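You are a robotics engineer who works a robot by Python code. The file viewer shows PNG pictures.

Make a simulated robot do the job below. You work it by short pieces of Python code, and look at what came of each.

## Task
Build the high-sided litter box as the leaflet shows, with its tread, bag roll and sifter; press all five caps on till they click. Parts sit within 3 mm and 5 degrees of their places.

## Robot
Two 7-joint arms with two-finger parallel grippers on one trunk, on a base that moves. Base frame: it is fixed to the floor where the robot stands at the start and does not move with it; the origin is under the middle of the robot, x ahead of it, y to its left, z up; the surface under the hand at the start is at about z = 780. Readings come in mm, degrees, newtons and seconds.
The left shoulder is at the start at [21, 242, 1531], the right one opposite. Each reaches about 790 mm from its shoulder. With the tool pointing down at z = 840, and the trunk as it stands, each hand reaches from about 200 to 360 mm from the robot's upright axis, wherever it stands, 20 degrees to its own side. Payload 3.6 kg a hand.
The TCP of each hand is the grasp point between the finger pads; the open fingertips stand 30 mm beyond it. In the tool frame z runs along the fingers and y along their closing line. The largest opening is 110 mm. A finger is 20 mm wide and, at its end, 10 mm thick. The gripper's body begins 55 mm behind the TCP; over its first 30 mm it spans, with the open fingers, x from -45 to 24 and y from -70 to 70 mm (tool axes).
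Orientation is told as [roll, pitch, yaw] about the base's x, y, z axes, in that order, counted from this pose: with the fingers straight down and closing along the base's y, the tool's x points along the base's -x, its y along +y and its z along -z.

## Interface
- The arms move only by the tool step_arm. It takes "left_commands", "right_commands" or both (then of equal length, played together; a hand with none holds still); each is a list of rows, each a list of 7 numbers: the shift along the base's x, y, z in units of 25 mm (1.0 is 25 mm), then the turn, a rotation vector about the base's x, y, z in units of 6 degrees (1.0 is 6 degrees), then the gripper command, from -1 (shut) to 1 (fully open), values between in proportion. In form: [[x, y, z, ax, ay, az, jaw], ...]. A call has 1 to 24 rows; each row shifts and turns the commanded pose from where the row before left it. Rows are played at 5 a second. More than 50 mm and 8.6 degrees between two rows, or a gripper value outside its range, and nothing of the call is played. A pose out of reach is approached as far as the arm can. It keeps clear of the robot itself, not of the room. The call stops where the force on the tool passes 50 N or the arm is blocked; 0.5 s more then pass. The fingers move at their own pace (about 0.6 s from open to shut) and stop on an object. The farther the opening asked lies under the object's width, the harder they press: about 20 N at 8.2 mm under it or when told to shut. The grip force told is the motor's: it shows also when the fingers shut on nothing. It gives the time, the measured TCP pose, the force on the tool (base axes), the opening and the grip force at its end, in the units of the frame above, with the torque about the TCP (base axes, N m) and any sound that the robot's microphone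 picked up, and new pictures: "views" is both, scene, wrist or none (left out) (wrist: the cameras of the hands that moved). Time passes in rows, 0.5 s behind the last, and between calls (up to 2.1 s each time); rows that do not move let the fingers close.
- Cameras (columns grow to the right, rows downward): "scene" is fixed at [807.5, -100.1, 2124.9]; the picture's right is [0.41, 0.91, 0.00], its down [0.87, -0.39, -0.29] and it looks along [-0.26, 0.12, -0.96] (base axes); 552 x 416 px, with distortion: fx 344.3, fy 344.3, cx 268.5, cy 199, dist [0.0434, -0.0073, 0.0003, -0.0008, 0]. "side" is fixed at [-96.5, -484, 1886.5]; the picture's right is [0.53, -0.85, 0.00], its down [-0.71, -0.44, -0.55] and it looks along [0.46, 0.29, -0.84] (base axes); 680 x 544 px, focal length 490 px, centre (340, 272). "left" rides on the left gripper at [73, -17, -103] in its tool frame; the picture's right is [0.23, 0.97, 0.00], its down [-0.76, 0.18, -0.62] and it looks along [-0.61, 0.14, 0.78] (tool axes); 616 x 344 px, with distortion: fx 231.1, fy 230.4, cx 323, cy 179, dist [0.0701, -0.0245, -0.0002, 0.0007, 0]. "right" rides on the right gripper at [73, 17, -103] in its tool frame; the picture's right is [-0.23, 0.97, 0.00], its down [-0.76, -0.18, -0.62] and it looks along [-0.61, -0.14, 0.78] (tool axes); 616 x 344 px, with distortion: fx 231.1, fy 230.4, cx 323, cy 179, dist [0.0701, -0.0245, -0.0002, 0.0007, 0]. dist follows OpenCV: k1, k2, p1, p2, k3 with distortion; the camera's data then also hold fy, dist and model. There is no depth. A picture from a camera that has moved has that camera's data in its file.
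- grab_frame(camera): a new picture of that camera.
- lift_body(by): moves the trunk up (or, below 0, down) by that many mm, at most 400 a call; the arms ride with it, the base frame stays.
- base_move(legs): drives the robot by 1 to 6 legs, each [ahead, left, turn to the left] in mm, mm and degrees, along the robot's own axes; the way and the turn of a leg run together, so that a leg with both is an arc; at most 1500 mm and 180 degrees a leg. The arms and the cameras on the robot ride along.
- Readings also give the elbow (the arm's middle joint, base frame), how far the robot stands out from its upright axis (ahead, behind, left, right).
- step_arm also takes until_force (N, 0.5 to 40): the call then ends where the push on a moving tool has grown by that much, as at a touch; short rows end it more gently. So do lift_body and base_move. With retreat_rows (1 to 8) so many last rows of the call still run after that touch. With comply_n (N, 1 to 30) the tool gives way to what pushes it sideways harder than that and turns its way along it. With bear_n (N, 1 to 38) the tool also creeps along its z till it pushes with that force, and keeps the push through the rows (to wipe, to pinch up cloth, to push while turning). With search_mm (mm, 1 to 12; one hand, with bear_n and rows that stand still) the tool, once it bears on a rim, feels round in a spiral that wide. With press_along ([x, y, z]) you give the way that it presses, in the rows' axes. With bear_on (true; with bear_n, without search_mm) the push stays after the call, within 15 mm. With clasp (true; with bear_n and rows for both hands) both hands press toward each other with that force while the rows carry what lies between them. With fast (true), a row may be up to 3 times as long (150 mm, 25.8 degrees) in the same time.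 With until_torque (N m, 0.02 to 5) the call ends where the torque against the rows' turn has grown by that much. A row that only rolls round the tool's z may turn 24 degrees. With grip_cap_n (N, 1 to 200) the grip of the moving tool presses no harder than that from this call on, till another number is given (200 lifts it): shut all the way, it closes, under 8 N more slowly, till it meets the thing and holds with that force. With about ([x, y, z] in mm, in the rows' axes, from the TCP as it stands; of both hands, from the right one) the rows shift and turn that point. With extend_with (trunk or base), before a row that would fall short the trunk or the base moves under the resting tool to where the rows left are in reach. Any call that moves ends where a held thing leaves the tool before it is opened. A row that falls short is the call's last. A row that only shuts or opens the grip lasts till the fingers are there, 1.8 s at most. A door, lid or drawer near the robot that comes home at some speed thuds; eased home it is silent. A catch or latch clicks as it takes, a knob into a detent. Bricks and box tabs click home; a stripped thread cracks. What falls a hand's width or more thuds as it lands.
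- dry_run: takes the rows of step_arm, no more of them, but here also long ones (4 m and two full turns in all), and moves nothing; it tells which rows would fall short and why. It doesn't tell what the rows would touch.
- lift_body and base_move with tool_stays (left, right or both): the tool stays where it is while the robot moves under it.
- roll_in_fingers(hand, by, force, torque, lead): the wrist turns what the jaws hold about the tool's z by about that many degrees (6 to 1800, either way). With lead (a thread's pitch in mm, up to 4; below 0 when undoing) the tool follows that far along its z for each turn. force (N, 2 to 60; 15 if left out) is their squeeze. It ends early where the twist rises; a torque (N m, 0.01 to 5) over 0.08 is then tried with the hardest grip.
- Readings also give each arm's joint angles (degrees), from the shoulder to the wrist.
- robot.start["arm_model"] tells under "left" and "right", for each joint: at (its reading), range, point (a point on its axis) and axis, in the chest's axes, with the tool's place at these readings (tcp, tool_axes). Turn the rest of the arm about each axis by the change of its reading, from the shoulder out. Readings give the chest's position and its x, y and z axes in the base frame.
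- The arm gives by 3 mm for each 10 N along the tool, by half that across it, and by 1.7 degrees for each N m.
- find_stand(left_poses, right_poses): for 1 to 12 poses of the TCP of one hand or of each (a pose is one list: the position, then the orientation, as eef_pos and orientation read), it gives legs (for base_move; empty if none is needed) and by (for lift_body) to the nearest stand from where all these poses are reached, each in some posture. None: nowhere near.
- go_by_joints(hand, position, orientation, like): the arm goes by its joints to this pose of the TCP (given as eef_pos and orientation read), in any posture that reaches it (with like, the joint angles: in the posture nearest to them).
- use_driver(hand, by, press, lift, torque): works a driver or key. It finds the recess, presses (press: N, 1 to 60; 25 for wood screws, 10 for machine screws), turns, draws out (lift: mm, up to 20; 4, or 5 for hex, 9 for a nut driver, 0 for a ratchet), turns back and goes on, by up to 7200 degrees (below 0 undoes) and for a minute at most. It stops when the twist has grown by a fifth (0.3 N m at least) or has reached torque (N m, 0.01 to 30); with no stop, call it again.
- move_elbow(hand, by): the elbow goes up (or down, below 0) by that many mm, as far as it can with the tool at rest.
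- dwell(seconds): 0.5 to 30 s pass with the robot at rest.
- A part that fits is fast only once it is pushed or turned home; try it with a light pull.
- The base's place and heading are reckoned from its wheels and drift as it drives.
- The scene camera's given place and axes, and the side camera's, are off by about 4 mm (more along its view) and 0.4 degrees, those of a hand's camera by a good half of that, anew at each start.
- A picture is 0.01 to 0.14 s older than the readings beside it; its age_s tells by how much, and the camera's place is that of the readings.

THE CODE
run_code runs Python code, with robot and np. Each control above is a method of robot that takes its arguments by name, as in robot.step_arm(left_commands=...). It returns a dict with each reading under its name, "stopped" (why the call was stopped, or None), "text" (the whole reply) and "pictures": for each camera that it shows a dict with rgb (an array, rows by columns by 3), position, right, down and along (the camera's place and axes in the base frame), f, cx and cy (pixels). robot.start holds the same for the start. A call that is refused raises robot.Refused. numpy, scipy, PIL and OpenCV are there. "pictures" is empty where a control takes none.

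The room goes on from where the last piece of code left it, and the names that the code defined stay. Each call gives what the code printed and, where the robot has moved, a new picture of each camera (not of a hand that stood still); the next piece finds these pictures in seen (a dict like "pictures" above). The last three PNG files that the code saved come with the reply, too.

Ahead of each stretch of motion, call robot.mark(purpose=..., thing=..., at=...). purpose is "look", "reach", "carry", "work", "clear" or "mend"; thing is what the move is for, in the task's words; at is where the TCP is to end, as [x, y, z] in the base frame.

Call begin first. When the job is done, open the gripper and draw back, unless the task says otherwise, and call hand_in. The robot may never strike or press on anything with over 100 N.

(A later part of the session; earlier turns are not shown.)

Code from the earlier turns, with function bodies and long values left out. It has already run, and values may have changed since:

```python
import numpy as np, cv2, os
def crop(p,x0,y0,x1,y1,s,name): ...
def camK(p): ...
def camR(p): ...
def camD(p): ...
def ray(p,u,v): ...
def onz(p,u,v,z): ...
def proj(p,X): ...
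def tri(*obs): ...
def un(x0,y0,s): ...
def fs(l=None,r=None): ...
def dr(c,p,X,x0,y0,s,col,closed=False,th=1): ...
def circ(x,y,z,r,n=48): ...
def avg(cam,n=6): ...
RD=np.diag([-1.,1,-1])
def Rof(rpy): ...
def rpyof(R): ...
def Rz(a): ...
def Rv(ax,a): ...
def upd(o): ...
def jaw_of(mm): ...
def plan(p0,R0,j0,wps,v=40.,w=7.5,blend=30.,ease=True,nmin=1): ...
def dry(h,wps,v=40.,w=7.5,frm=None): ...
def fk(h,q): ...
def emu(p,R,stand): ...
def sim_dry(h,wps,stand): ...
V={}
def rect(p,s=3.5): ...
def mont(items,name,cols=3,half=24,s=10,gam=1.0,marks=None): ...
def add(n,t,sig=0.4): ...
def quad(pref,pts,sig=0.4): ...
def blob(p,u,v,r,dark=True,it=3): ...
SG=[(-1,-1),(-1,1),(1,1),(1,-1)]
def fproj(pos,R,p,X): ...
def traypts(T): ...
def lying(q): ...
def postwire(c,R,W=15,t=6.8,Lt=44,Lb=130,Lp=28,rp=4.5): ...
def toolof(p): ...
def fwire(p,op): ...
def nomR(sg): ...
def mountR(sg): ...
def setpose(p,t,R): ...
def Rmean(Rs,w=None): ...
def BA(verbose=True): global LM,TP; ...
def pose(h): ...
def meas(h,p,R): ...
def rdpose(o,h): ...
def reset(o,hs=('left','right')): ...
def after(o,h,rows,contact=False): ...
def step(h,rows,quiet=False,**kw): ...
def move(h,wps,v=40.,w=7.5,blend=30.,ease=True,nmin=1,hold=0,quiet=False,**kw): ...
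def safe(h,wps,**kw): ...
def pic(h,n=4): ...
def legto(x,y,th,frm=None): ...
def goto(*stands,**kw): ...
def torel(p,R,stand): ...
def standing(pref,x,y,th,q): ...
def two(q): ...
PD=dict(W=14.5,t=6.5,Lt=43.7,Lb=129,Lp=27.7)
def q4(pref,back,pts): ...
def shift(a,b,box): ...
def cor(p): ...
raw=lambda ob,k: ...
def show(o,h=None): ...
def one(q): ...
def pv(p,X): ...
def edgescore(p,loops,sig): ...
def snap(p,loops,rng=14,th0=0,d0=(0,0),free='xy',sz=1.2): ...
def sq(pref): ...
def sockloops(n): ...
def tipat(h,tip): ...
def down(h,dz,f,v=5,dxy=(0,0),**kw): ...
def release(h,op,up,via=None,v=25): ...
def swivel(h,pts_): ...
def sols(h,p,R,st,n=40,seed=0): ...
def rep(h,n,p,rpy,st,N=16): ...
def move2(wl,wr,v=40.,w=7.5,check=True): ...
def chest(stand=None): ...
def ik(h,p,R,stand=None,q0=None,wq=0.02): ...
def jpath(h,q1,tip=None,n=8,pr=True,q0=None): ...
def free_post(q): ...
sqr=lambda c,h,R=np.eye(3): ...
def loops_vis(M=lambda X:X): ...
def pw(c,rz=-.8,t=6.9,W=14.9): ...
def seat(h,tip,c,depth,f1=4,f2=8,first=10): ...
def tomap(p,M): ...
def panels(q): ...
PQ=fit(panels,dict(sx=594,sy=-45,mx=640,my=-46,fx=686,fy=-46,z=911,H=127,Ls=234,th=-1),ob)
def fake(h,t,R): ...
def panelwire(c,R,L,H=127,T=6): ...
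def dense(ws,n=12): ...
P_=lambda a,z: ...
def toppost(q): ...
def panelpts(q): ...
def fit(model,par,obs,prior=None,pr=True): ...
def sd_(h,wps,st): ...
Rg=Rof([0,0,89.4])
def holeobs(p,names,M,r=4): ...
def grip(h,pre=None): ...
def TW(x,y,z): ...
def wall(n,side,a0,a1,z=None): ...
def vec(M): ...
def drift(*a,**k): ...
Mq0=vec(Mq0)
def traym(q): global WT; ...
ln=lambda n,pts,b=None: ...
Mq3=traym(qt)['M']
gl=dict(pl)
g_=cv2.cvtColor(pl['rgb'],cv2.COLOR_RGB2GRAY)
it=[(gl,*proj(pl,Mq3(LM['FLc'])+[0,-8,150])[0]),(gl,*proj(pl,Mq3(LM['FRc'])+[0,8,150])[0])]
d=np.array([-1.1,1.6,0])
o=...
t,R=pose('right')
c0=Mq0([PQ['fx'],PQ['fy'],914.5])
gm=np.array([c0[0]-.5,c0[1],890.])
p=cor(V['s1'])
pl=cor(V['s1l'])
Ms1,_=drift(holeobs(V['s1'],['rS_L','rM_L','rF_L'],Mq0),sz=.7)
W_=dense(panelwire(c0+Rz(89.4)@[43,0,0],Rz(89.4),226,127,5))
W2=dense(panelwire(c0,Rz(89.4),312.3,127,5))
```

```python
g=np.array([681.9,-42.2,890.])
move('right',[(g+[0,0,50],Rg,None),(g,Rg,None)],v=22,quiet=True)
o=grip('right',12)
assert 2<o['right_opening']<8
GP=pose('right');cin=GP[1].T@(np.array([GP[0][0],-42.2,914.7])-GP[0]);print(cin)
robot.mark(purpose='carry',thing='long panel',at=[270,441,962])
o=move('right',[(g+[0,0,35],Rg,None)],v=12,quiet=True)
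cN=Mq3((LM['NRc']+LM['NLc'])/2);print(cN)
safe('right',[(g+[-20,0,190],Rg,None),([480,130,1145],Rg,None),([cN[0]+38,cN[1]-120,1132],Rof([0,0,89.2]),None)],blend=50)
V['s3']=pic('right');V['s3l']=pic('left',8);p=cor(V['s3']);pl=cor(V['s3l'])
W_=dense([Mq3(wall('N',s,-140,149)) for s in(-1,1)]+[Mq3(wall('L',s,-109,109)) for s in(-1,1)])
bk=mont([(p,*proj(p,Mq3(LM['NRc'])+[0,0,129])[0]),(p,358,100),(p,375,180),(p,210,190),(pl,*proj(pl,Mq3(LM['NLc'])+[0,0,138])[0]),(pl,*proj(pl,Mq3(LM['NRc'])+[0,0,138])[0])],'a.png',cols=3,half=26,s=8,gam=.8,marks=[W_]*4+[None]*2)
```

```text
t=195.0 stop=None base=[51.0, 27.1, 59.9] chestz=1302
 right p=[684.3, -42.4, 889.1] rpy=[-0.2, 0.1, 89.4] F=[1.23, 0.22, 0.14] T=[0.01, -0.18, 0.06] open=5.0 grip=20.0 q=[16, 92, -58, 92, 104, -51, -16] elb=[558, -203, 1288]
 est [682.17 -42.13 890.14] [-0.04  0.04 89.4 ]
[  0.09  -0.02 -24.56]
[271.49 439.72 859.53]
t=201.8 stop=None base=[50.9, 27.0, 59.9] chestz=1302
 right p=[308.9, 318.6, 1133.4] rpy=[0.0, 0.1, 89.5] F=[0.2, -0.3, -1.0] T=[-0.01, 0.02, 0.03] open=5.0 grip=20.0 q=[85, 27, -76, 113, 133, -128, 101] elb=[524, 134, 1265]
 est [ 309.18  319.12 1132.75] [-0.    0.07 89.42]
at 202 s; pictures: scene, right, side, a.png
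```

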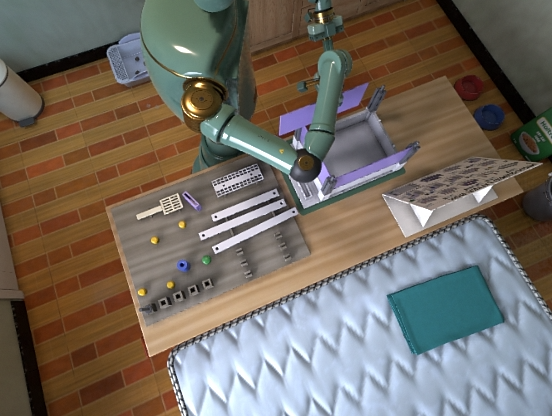

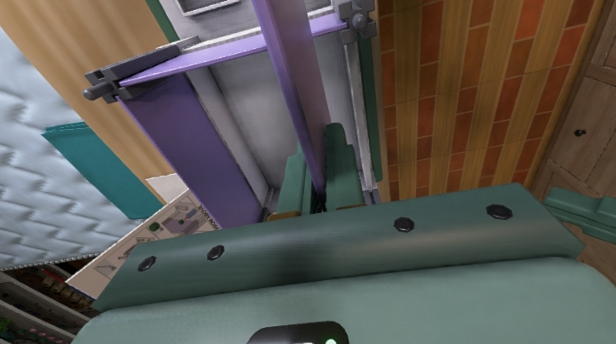

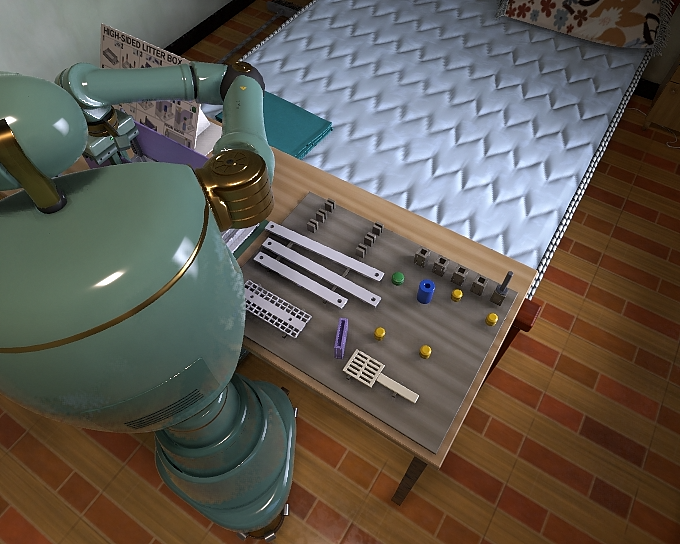

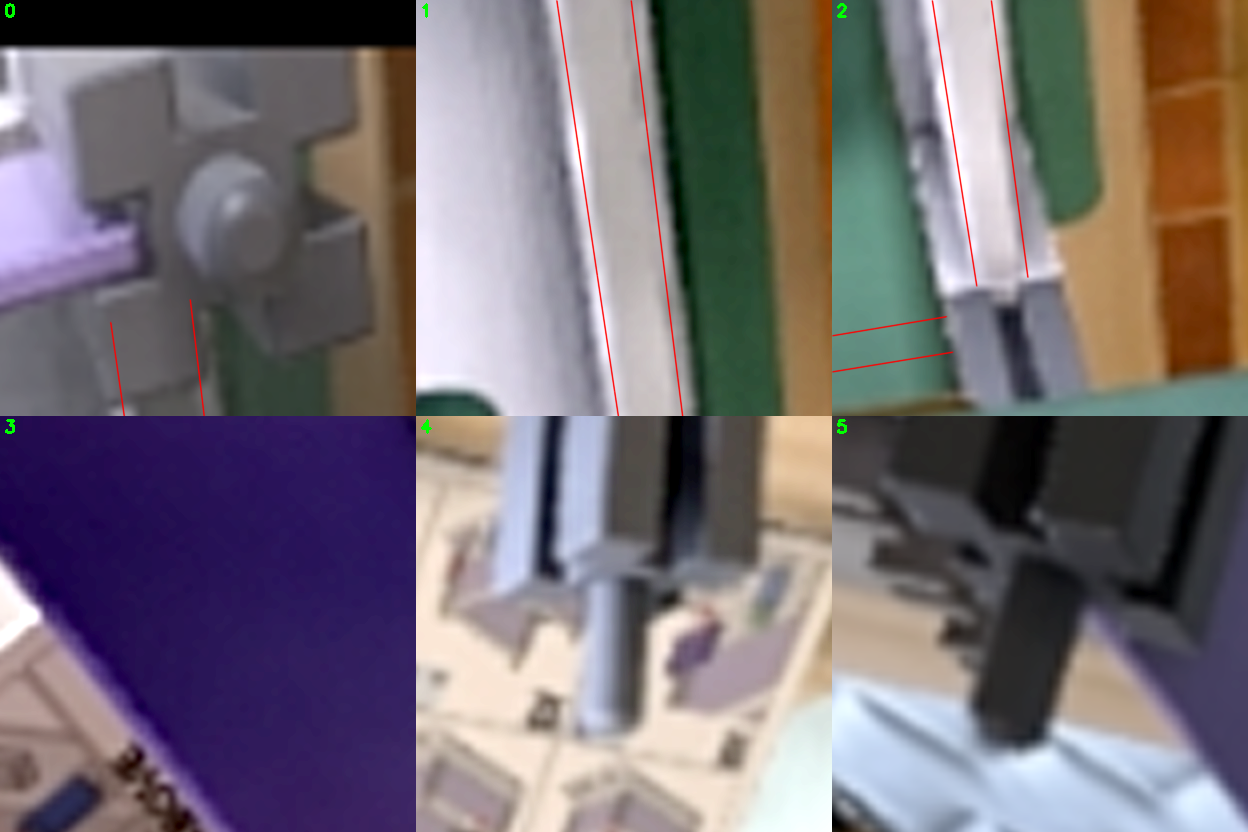

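```python
qn=fit(toppost,dict(x=269,y=275,th=-1,z=988.5),[(n,bk(*xy)) for n,xy in dict(t3=(65,97),t2=(115,402),t1=(376,332),p=(243,230)).items()],dict(z=(988.6,.5)))
ql0=fit(toppost,dict(x=273,y=605,th=-1,z=988.5),[(n,bk(*xy)) for n,xy in dict(b3=(945,293),b0=(1063,277)).items()],dict(z=(988.6,.5),th=(-.7,1)))
qnl=fit(toppost,dict(x=269,y=275,th=-1,z=988.5),[(n,bk(*xy)) for n,xy in dict(t0=(882,480),t2=(1192,648),p=(1010,735)).items()],dict(z=(988.6,.3),th=(-.7,1)))
qll=fit(toppost,dict(x=273,y=605,th=-1,z=988.5),[(n,bk(*xy)) for n,xy in dict(t0=(603,541),t1=(757,565),t3=(488,594),p=(608,727)).items()],dict(z=(988.6,.3),th=(-.7,1)))
A=np.array([qn['x'],qn['y']]);B=np.array([ql0['x'],qn['y']+330]);yaw=np.degrees(np.arctan2(*(B-A)[::-1]));print(A,B,yaw)
tgt=np.r_[(A+B)/2+[0,cin[0]],1096.];Rp=Rof([0,0,yaw])
safe('right',[(tgt+[4,-10,32],Rp,None),(tgt+[0,0,20],Rp,None),(tgt,Rp,None)],v=26,blend=12)
V['s4']=pic('right');V['s4l']=pic('left',10);p=cor(V['s4']);pl=cor(V['s4l']);t,R=pose('right')
W2=dense(panelwire(t+R@cin,R@RD,312.3,127.3,5))
bk=mont([(p,310,22),(p,328,105),(pl,*proj(pl,Mq3(LM['NLc'])+[0,-8,138])[0]),(pl,*proj(pl,Mq3(LM['NRc'])+[0,8,138])[0])],'a.png',cols=2,half=24,s=10,gam=.8,marks=[W_]*2+[W2]*2)
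```

```text
{'x': '268.31±0.28', 'y': '275.27±0.38', 'th': '0.02±0.94', 'z': '988.47±0.52'} res [2.1, 0.5, 0.4, 2.0]
{'x': '273.02±1.02', 'y': '604.83±1.03', 'th': '-0.90±0.99', 'z': '988.62±0.50'} res [0.4, 0.4]
{'x': '268.09±1.60', 'y': '275.17±0.95', 'th': '-0.78±1.00', 'z': '988.49±0.33'} res [1.2, 1.8, 1.2]
{'x': '273.65±1.05', 'y': '602.51±0.75', 'th': '-1.25±1.11', 'z': '988.56±0.30'} res [1.7, 0.3, 0.2, 0.7]
[268.31 275.27] [273.02 605.27] 89.18176263283306
t=203.9 stop=None base=[50.9, 27.0, 59.9] chestz=1299
 right p=[270.2, 441.2, 1095.4] rpy=[0.2, 0.1, 89.2] F=[-1.4, 0.0, -2.3] T=[-0.02, 0.03, -0.02] open=5.0 grip=20.0 q=[80, 5, -72, 79, 119, -129, 87] elb=[431, 203, 1231]
 est [ 270.48  440.68 1095.77] [ 0.11  0.06 89.19]
at 204 s; pictures: scene, right, side, a.png
```

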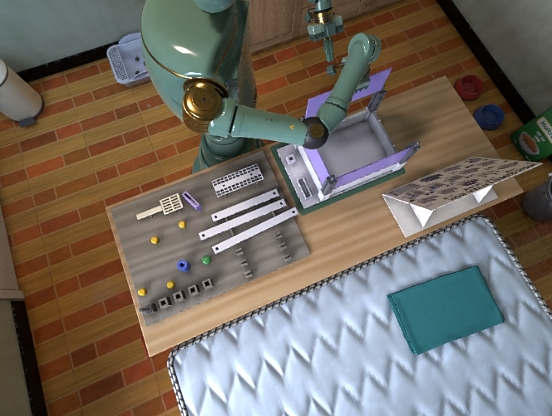

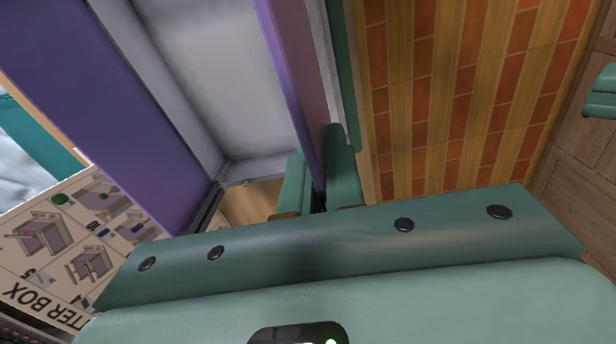

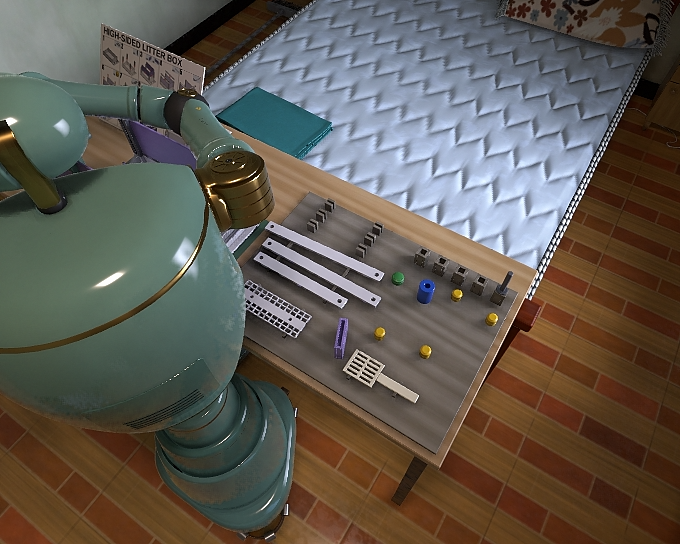

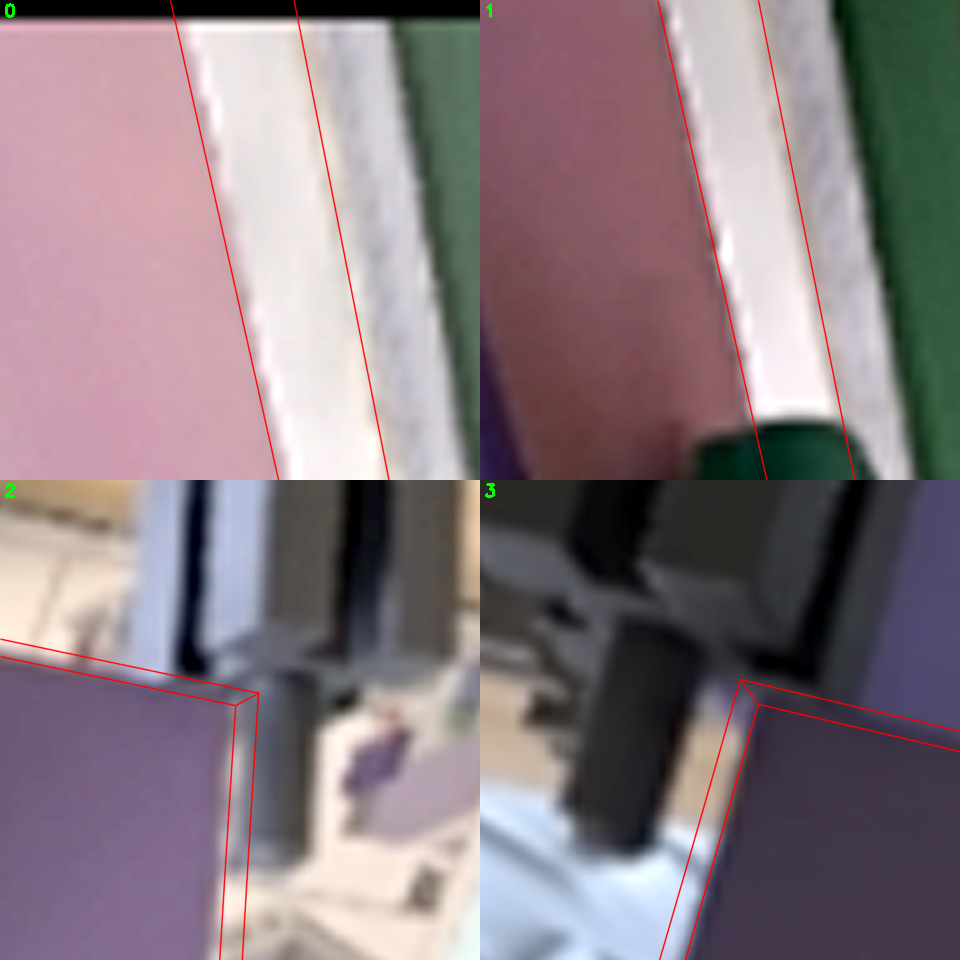

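```python
t,R=pose('right');d=np.array([-.8,-2.0,0])
o=move('right',[(t+d+[0,0,-2],R,None),(t+d+[0,0,-16],R,None)],v=3,blend=0,ease=False,until_force=3)
if not o['stopped']:
    t,R=pose('right');o=down('right',t[2]-957,6,v=5)
V['s5l']=pic('left',6);crop(V['s5l'],130,0,480,200,3,'a.png')
```

```text
t=205.5 stop=None base=[51.0, 27.0, 59.9] chestz=1299
 right p=[269.2, 439.3, 1080.4] rpy=[0.2, 0.1, 89.4] F=[-0.9, 0.1, -2.3] T=[0.05, -0.02, 0.01] open=5.0 grip=20.0 q=[78, 5, -73, 80, 116, -128, 86] elb=[429, 207, 1221]
 est [ 269.76  438.96 1080.32] [ 0.12  0.06 89.29]
t=211.6 stop=stopped in row 12 (right hand): the force on the tool changed by as much as was asked; the commanded pose now  base=[51.0, 27.1, 59.9] chestz=1301
 right p=[269.8, 438.6, 961.8] rpy=[-0.1, -0.2, 89.3] F=[0.7, 0.2, -1.8] T=[-0.1, -0.02, 0.04] open=5.0 grip=19.9 q=[63, 3, -72, 72, 94, -115, 72] elb=[407, 184, 1151]
 est [269.8  438.6  961.78] [-0.1 -0.2 89.3]
at 212 s; pictures: scene, right, side, a.png
```

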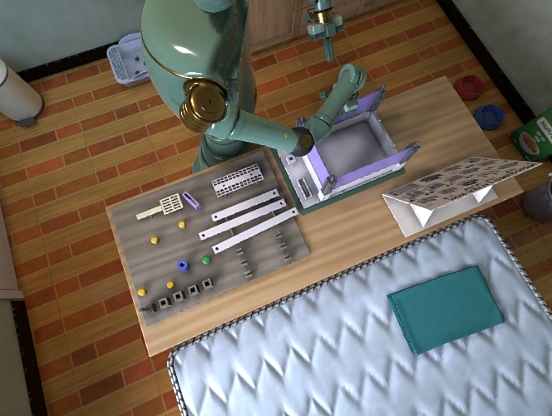

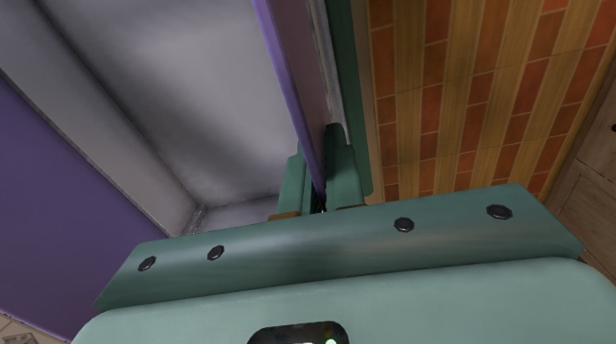

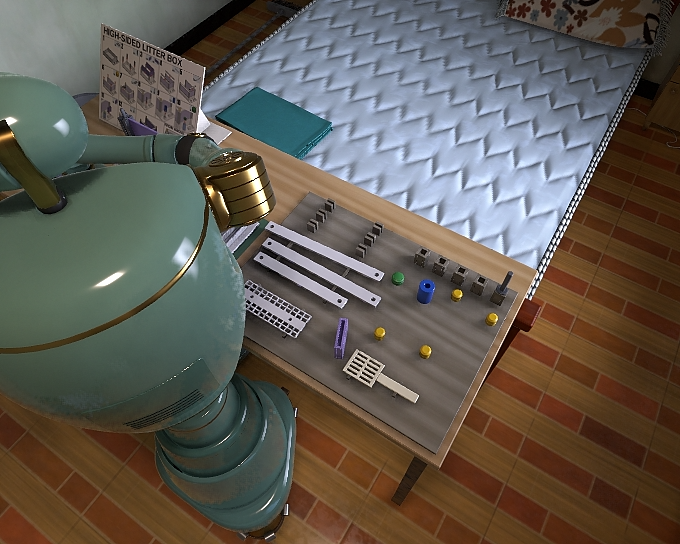

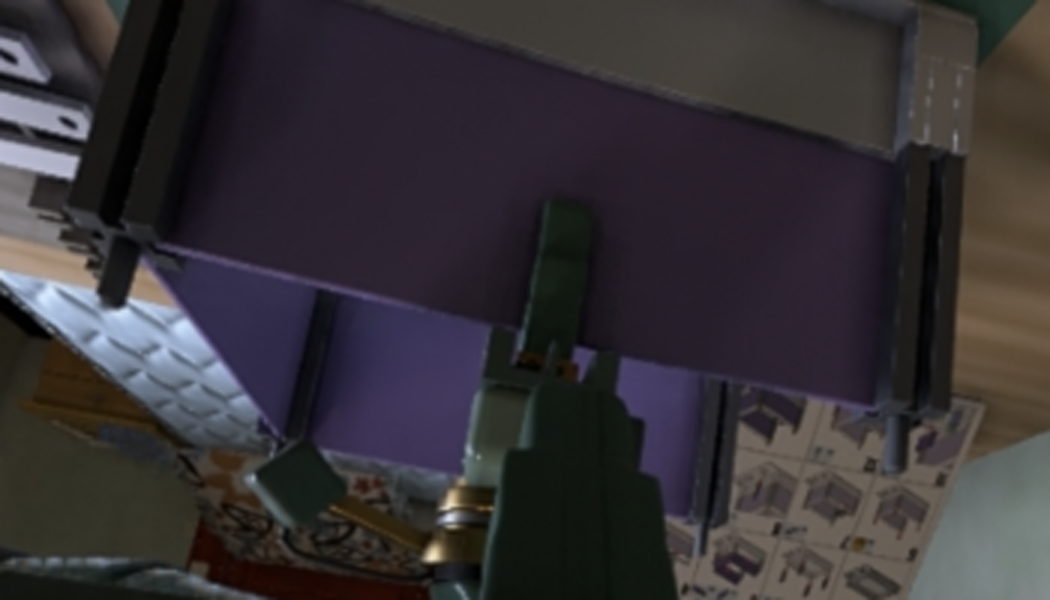

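```python
robot.mark(purpose='clear',thing='long panel',at=[270,439,1065])
release('right',25,0);t,R=pose('right')
def rail(k,M):
    a,b=M(LM['r%s_R'%k]),M(LM['r%s_L'%k]);return (a+b)/2,np.degrees(np.arctan2(*(b-a)[1::-1]))
c,yaw=rail('F',Mq0);print(c,yaw)
robot.mark(purpose='reach',thing='long rail',at=[c[0],c[1],820])
safe('right',[(t+[0,0,105],R,None),([430,170,1072],Rof([0,0,91]),jaw_of(35)),(c+[0,0,215],Rof([0,0,yaw]),jaw_of(42))],blend=40)
V['t1']=pic('right');p=cor(V['t1'])
ob=holeobs(V['t1'],['rS_L','rM_L','rF_L'],Mq0);Mt,_=drift(ob,sz=.7)
def railwire(c,R,L,W=30,T=8,hs=None,hr=6.2):
    P=lambda a,b,z:c+R@[a,b,z]
    return dense([np.array([P(a*L/2,b*W/2,0) for a,b in SG+SG[:1]])])+[np.array([P(s*hs/2+hr*np.cos(a),hr*np.sin(a),0) for a in np.linspace(0,2*np.pi,25)]) for s in(-1,1)]
c,yaw=rail('F',Mt);print(c,yaw)
W_=railwire(c,Rz(yaw),360,hs=330);W_[0]=W_[0][W_[0][:,1]>-110]
bk=mont([(p,*proj(p,Mt(LM['rF_L']))[0]),(p,315,30)],'a.png',half=26,s=10,marks=[W_]*2)
```

```text
[538.75 -31.2  803.28] 92.43812066926841
t=217.4 stop=None base=[50.9, 27.0, 59.9] chestz=1301
 right p=[537.8, -31.2, 1019.1] rpy=[0.3, -0.3, 91.9] F=[-0.5, 0.5, -0.1] T=[0.03, 0.0, 0.0] open=41.9 grip=0.1 q=[45, 114, -77, 136, 96, -63, 14] elb=[504, -261, 1379]
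 est [ 538.13  -31.2  1018.81] [ 0.3 -0.3 91.9]
{'dx': '-2.56±0.59', 'dy': '0.67±0.95', 'th': '-0.20±0.75', 'dz': '0.10±0.70'} res [0.2, 8.0, 0.8]
[538.6  -32.02 802.73] 92.12291152183963
at 217 s; pictures: scene, right, side, a.png
```

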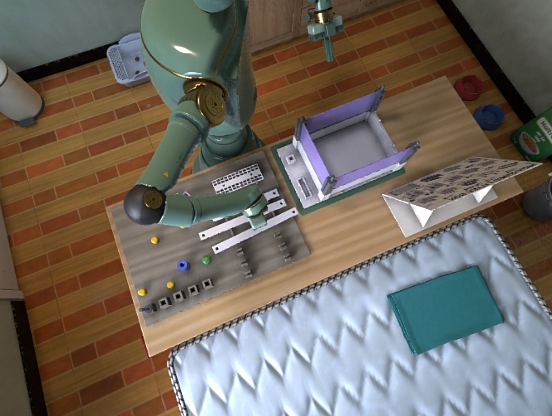

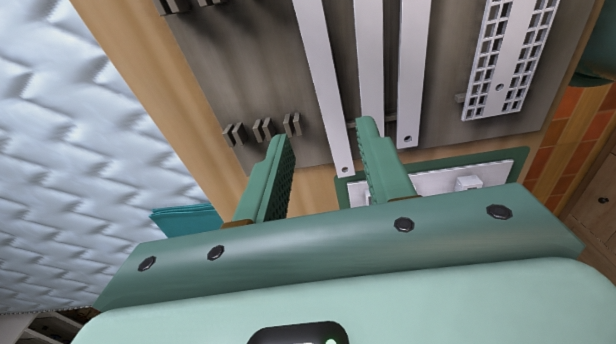

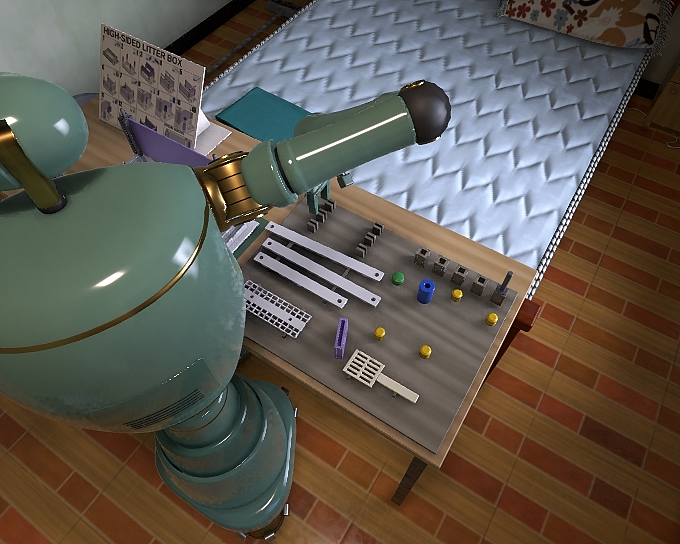

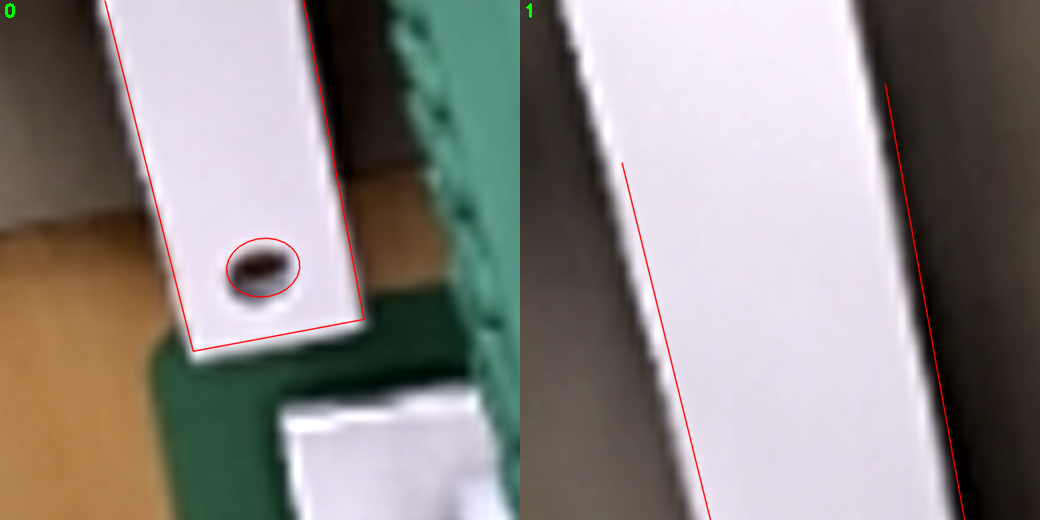

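```python
Rg=Rof([0,0,92.3]);g=np.array([539.3,-30.8,820.])
move('right',[(g+[0,0,75],Rg,None)],v=32,quiet=True)
V['t2']=pic('right');p=cor(V['t2'])
ob=holeobs(V['t2'],['trL','trR'],Mq0);Mt2,_=drift(ob,sz=.5)
print(rail('F',Mt2),pose('right')[0])
W_=railwire(np.array([539.3,-30.8,802.6]),Rz(92.3),360,hs=330);W_[0]=W_[0][W_[0][:,1]>-110]
bk=mont([(p,310,50),(p,*ob[0][1][1:]),(p,*ob[1][1][1:])],'a.png',half=30,s=6,marks=[W_,[circ(*Mt2(LM['trL']),5)],[circ(*Mt2(LM['trR']),5)]])
```

```text
{'dx': '-3.43±0.54', 'dy': '0.85±0.27', 'th': '-0.25±0.24', 'dz': '-0.22±0.50'} res [0.3, 0.1]
(array([538.15, -32.61, 802.41]), np.float64(92.06640087950028)) [539.21 -30.38 894.64]
at 219 s; pictures: scene, right, side, a.png
```

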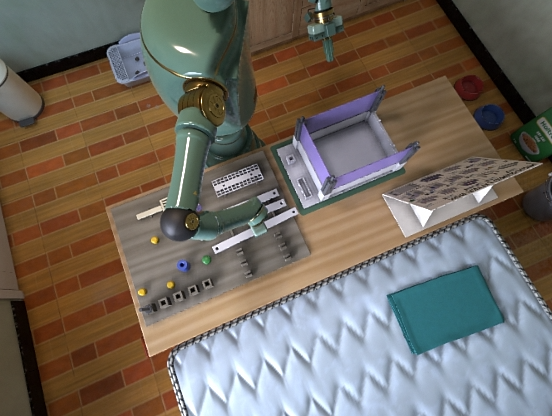

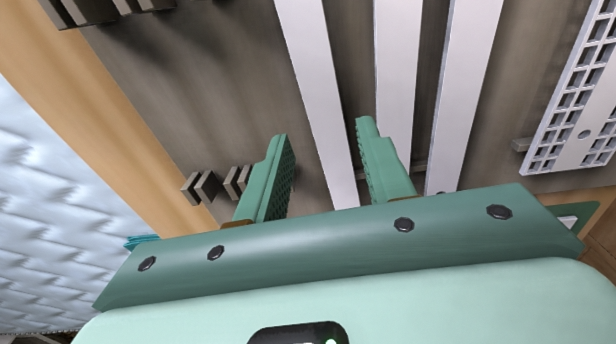

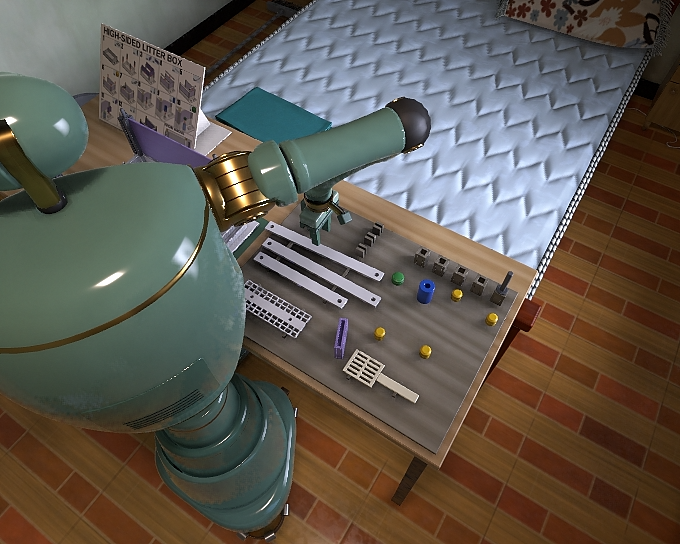

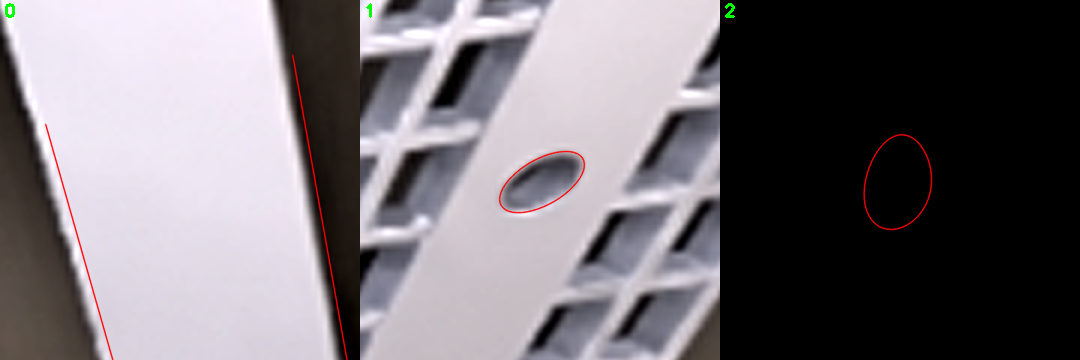

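```python
g=np.array([540.5,-31.0,820.]);Rg=Rof([0,0,92.3])
move('right',[(g+[0,0,22],Rg,None)],v=22,quiet=True)
o=move('right',[(g,Rg,None)],v=5,ease=False,until_force=4,quiet=True)
o=grip('right',33)
assert 27<o['right_opening']<32
GP=pose('right');cin=GP[1].T@(np.array([GP[0][0],-31.0,802.6])-GP[0]);print(cin)
V['t3']=pic('right')
robot.mark(purpose='carry',thing='long rail',at=[520.8,437,1014])
safe('right',[(g+[0,0,60],Rg,None),(g+[10,0,235],Rg,None),([556,300,1062],Rof([0,0,89.2]),None)],blend=50)
V['t4']=pic('right');p=cor(V['t4']);t,R=p['tool']
W_=dense([Mq3(wall('F',s,-140,149)) for s in(-1,1)]+[Mq3(wall('L',s,-109,109)) for s in(-1,1)]+[Mq3(wall('N',s,-100,149)) for s in(-1,1)])
PW=postwire(np.array([518.4,272.2,988.5]),Rz(-.8),**PD,rp=3.2)+postwire(np.array([268.3,275.3,988.5]),Rz(-.8),**PD,rp=3.2)
Wr=railwire(t+R@cin,R@RD,360,hs=330);Wr=[Wr[0][Wr[0][:,1]>t[1]-70]]
bk=mont([(p,*proj(p,[518.4,272.2,1000])[0]),(p,310,70)],'a.png',half=50,s=6,gam=.8,marks=[PW[:1]+PW[7:8],Wr])
```

```text
t=222.9 stop=None base=[51.0, 27.0, 59.9] chestz=1301
 right p=[541.4, -31.1, 820.2] rpy=[-0.1, 0.1, 92.4] F=[-0.04, 0.02, -0.06] T=[-0.01, 0.0, 0.02] open=29.3 grip=19.6 q=[33, 85, -91, 110, 63, -43, 24] elb=[556, -191, 1250]
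 est [540.59 -31.07 820.07] [-0.03  0.03 92.33]
[-0.08  0.01 17.47]
t=227.4 stop=None base=[51.0, 27.1, 59.9] chestz=1300
 right p=[554.4, 298.9, 1060.7] rpy=[0.2, 0.0, 89.1] F=[-0.2, -0.1, -0.4] T=[0.02, 0.03, -0.01] open=29.3 grip=20.0 q=[66, 48, -58, 93, 116, -126, 53] elb=[569, 12, 1206]
 est [ 555.18  299.44 1061.33] [ 0.15 -0.   89.13]
at 227 s; pictures: scene, right, side, a.png
```

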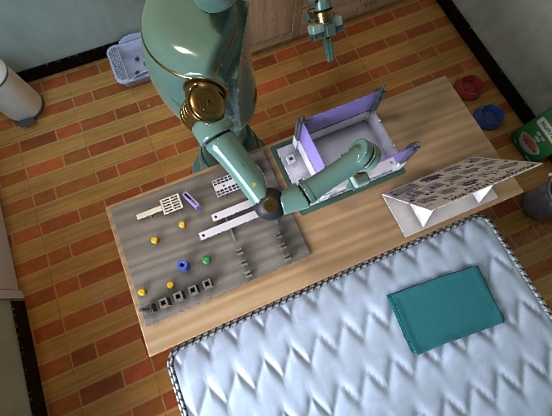

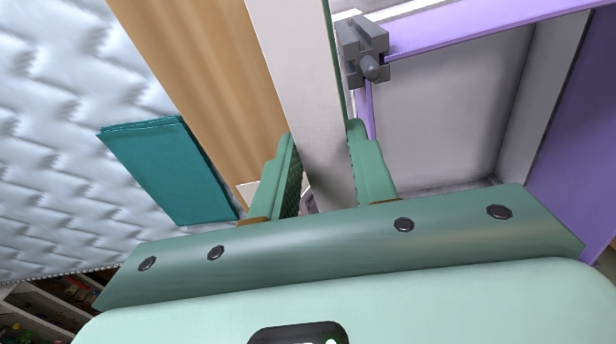

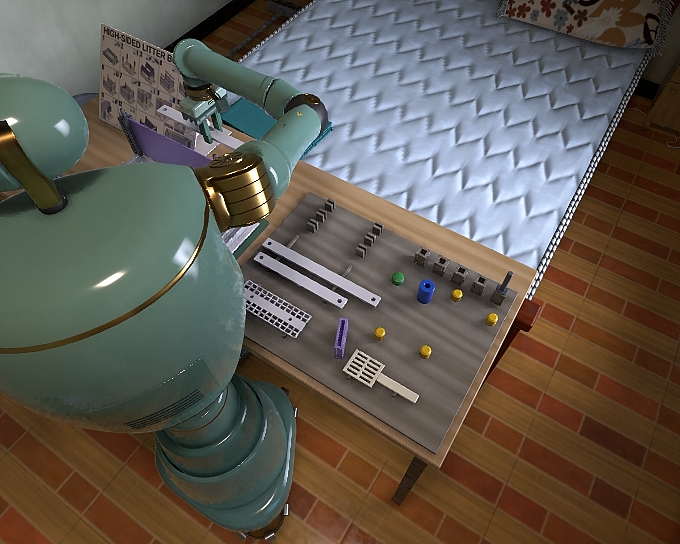

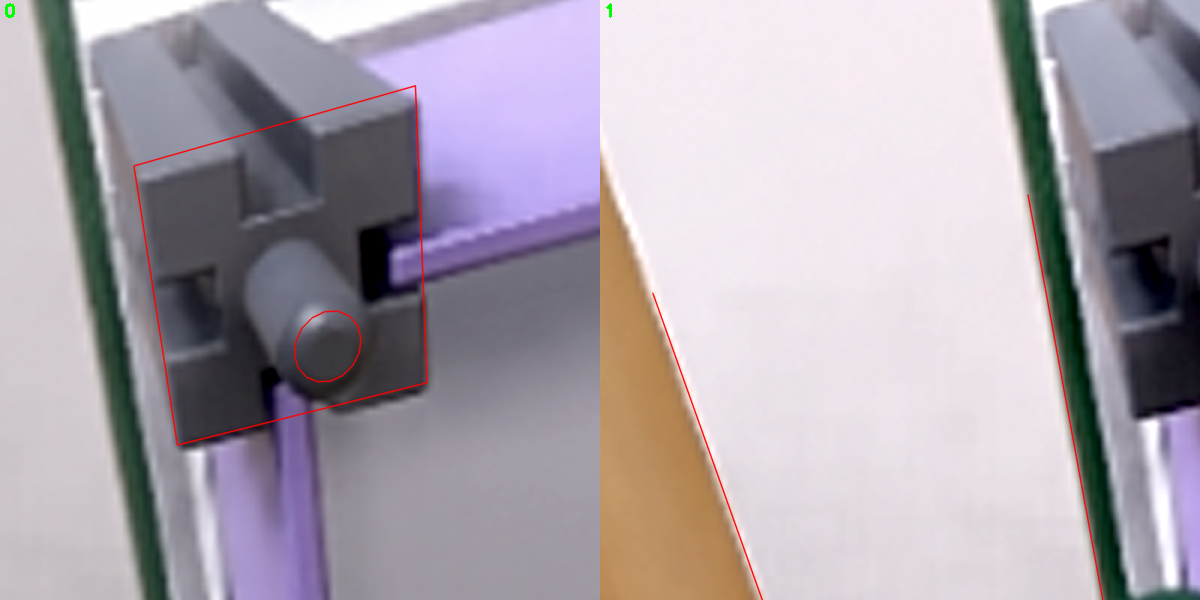

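```python
tgt=np.array([520.7,438.0,1046.]);Rp=Rof([0,0,89.15])
safe('right',[(tgt+[3,-10,14],Rp,None),(tgt,Rp,None)],v=26,blend=12)
V['t5']=pic('right');V['t5l']=pic('left',12);p=cor(V['t5']);pl=cor(V['t5l']);t,R=pose('right')
Wr=railwire(t+R@cin,R@RD,360,hs=330)
pins=[np.array([[*xy,988.5],[*xy,1016.2]]) for xy in ((518.3,273.2),(523.2,603.1))]
bk=mont([(pl,*proj(pl,[523,603,1018])[0]),(pl,*proj(pl,[518,273,1018])[0]),(p,400,150),(p,520,100)],'a.png',cols=2,half=20,s=12,gam=.8,marks=[Wr+pins]*2+[W_]*2)
```

```text
t=230.0 stop=None base=[50.9, 27.0, 59.9] chestz=1301
 right p=[520.3, 437.7, 1046.1] rpy=[0.2, 0.0, 89.1] F=[0.8, 0.1, -1.3] T=[-0.01, 0.0, -0.02] open=29.3 grip=19.9 q=[73, 19, -58, 56, 102, -122, 42] elb=[491, 148, 1209]
 est [ 520.55  437.88 1046.04] [ 0.11 -0.   89.12]
at 230 s; pictures: scene, right, side, a.png
```

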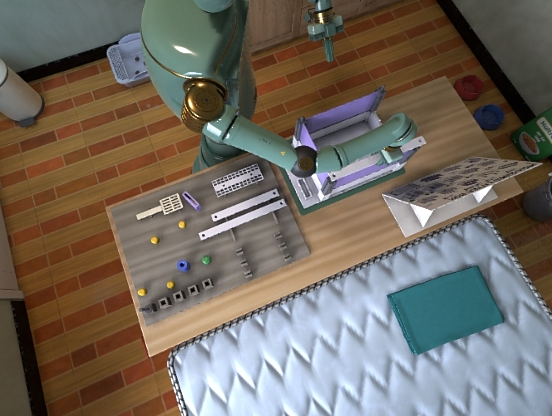

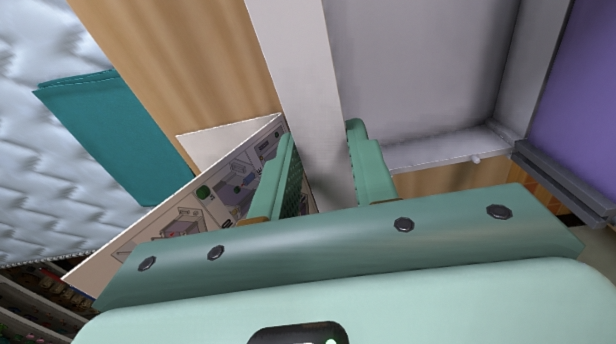

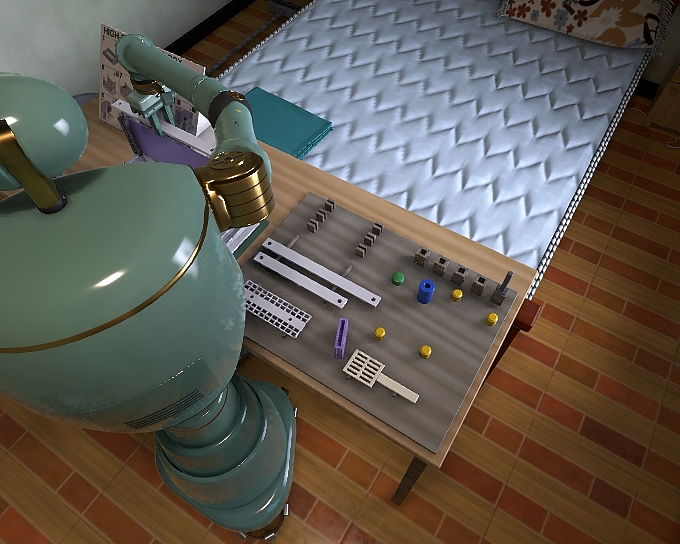

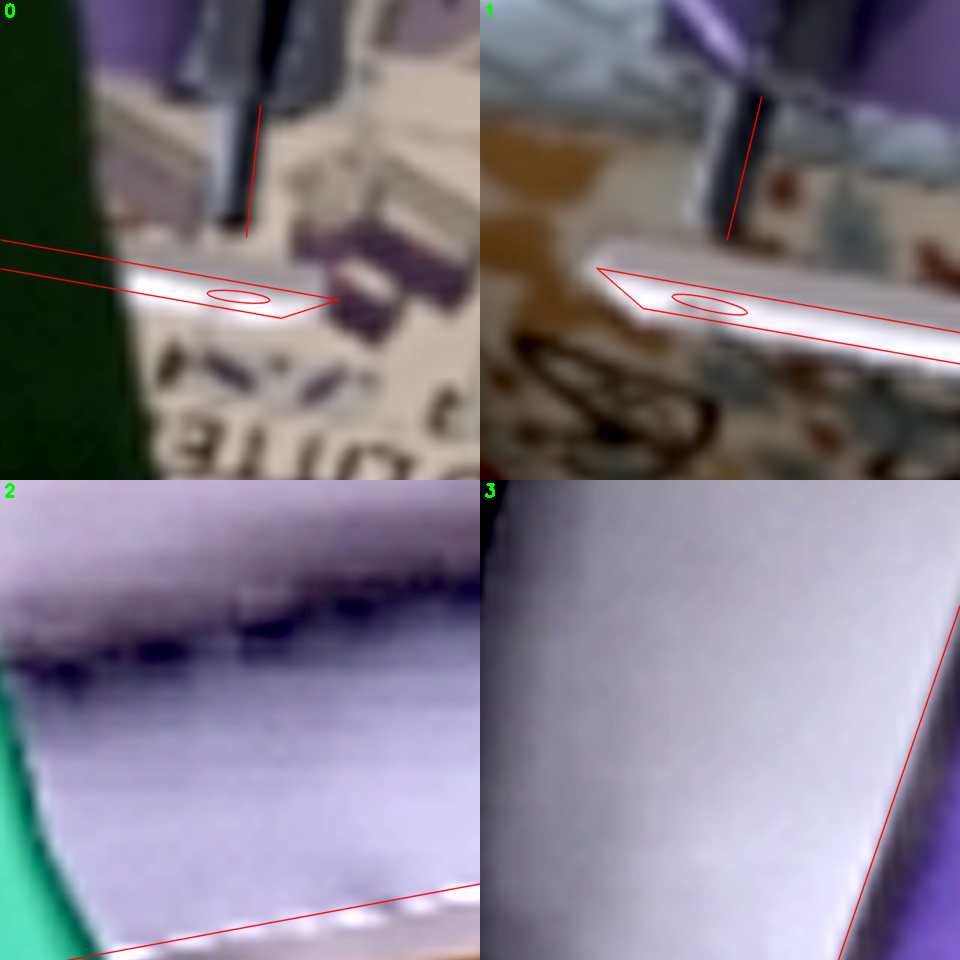

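```python
o=down('right',14,3.5,v=2.5)
if not o['stopped']:
    t,R=pose('right');o=down('right',t[2]-1009,6,v=4)
V['t6l']=pic('left',8);pl=cor(V['t6l'])
bk=mont([(pl,*proj(pl,[523,603,1005])[0]),(pl,*proj(pl,[518,273,1005])[0])],'a.png',cols=2,half=20,s=10,gam=.8)
```

```text
t=231.8 stop=None base=[50.9, 27.0, 59.9] chestz=1301
 right p=[520.8, 438.7, 1033.2] rpy=[0.2, 0.1, 89.3] F=[-0.6, -0.5, -1.5] T=[-0.03, -0.02, -0.01] open=29.3 grip=20.4 q=[72, 19, -58, 56, 100, -120, 40] elb=[493, 150, 1200]
 est [ 521.    438.02 1032.22] [ 0.15  0.02 89.18]
t=233.9 stop=stopped in row 6 (right hand): the force on the tool changed by as much as was asked; the commanded pose now l base=[50.9, 27.0, 59.9] chestz=1301
 right p=[519.6, 437.9, 1013.3] rpy=[0.1, 0.1, 89.3] F=[-0.6, 0.1, 2.4] T=[-0.03, -0.03, -0.01] open=29.3 grip=19.6 q=[70, 18, -58, 54, 97, -116, 38] elb=[486, 148, 1196]
 est [ 519.61  437.9  1013.28] [ 0.1  0.1 89.3]
at 234 s; pictures: scene, right, side, a.png
```

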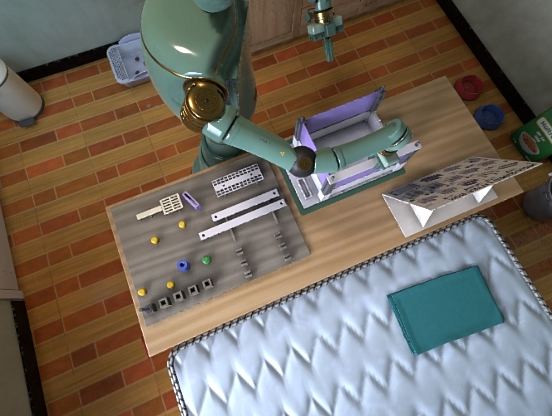

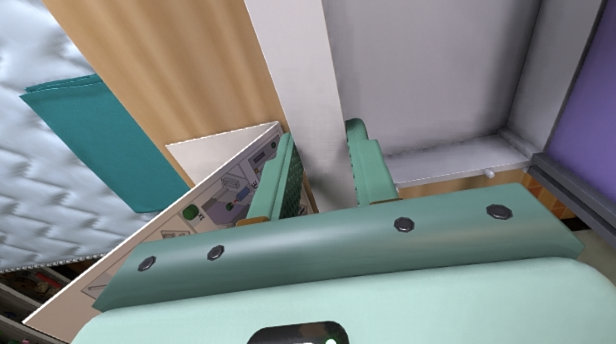

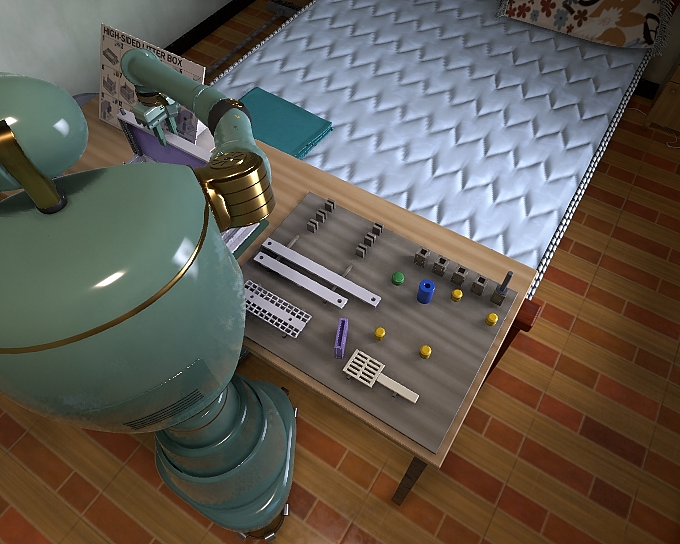

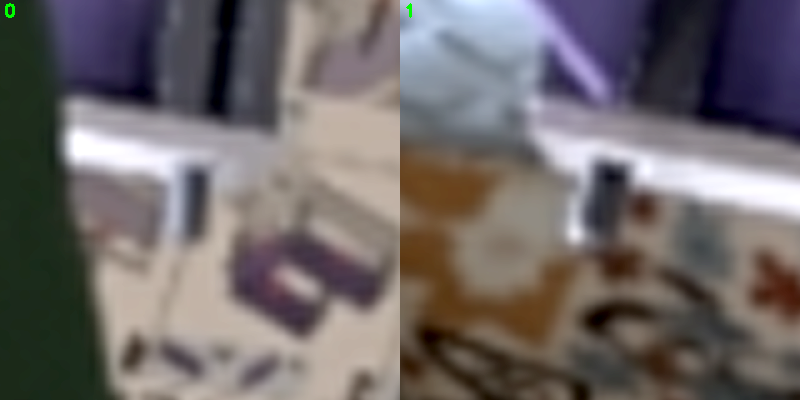

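```python
robot.mark(purpose='clear',thing='long rail',at=[520,438,1070])
release('right',40,0);t,R=pose('right')
c,yaw=rail('M',Mq0);c=c+[1.2,0,0];print(c,yaw);Rg=Rof([0,0,yaw])
robot.mark(purpose='reach',thing='long rail',at=[c[0],c[1],820])
safe('right',[(t+[0,0,58],R,None),([525,190,1068],Rg,None),([510,20,990],Rg,None),(c+[0,0,105],Rg,None)],blend=40)
V['u1']=pic('right');p=cor(V['u1'])
ob=holeobs(V['u1'],['trL','rS_L'],Mq0);print([(n,t[1:]) for n,t in ob]);Mu,_=drift(ob,sz=.5);print(rail('M',Mu))
W_=railwire(c,Rz(yaw),360,hs=330);W_[0]=W_[0][W_[0][:,1]>-140]
bk=mont([(p,310,50),(p,335,170)]+[(p,*t[1:]) for n,t in ob],'a.png',cols=4,half=30,s=5,marks=[W_,W_]+[[circ(*Mu(LM[n]),5)] for n,t in ob])
```

```text
[479.58 -60.28 803.27] 89.19366174178576
t=238.9 stop=None base=[51.0, 27.0, 59.9] chestz=1301
 right p=[479.2, -60.6, 908.8] rpy=[0.0, -0.1, 89.1] F=[-0.1, -0.7, -0.1] T=[0.02, 0.03, -0.02] open=40.4 grip=0.0 q=[22, 101, -83, 135, 53, -48, 42] elb=[541, -222, 1335]
 est [479.33 -60.49 908.61] [-0.   -0.08 89.12]
[('trL', (np.float64(498.74454176024693), np.float64(155.71846120396455))), ('rS_L', (np.float64(392.1348688698075), np.float64(199.73749904656722)))]
{'dx': '-3.76±1.01', 'dy': '1.57±1.36', 'th': '-0.29±1.01', 'dz': '-0.59±0.95'} res [0.5, 7.7]
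(array([476.79, -60.4 , 802.03]), np.float64(88.78291747292732))
at 239 s; pictures: scene, right, side, a.png
```

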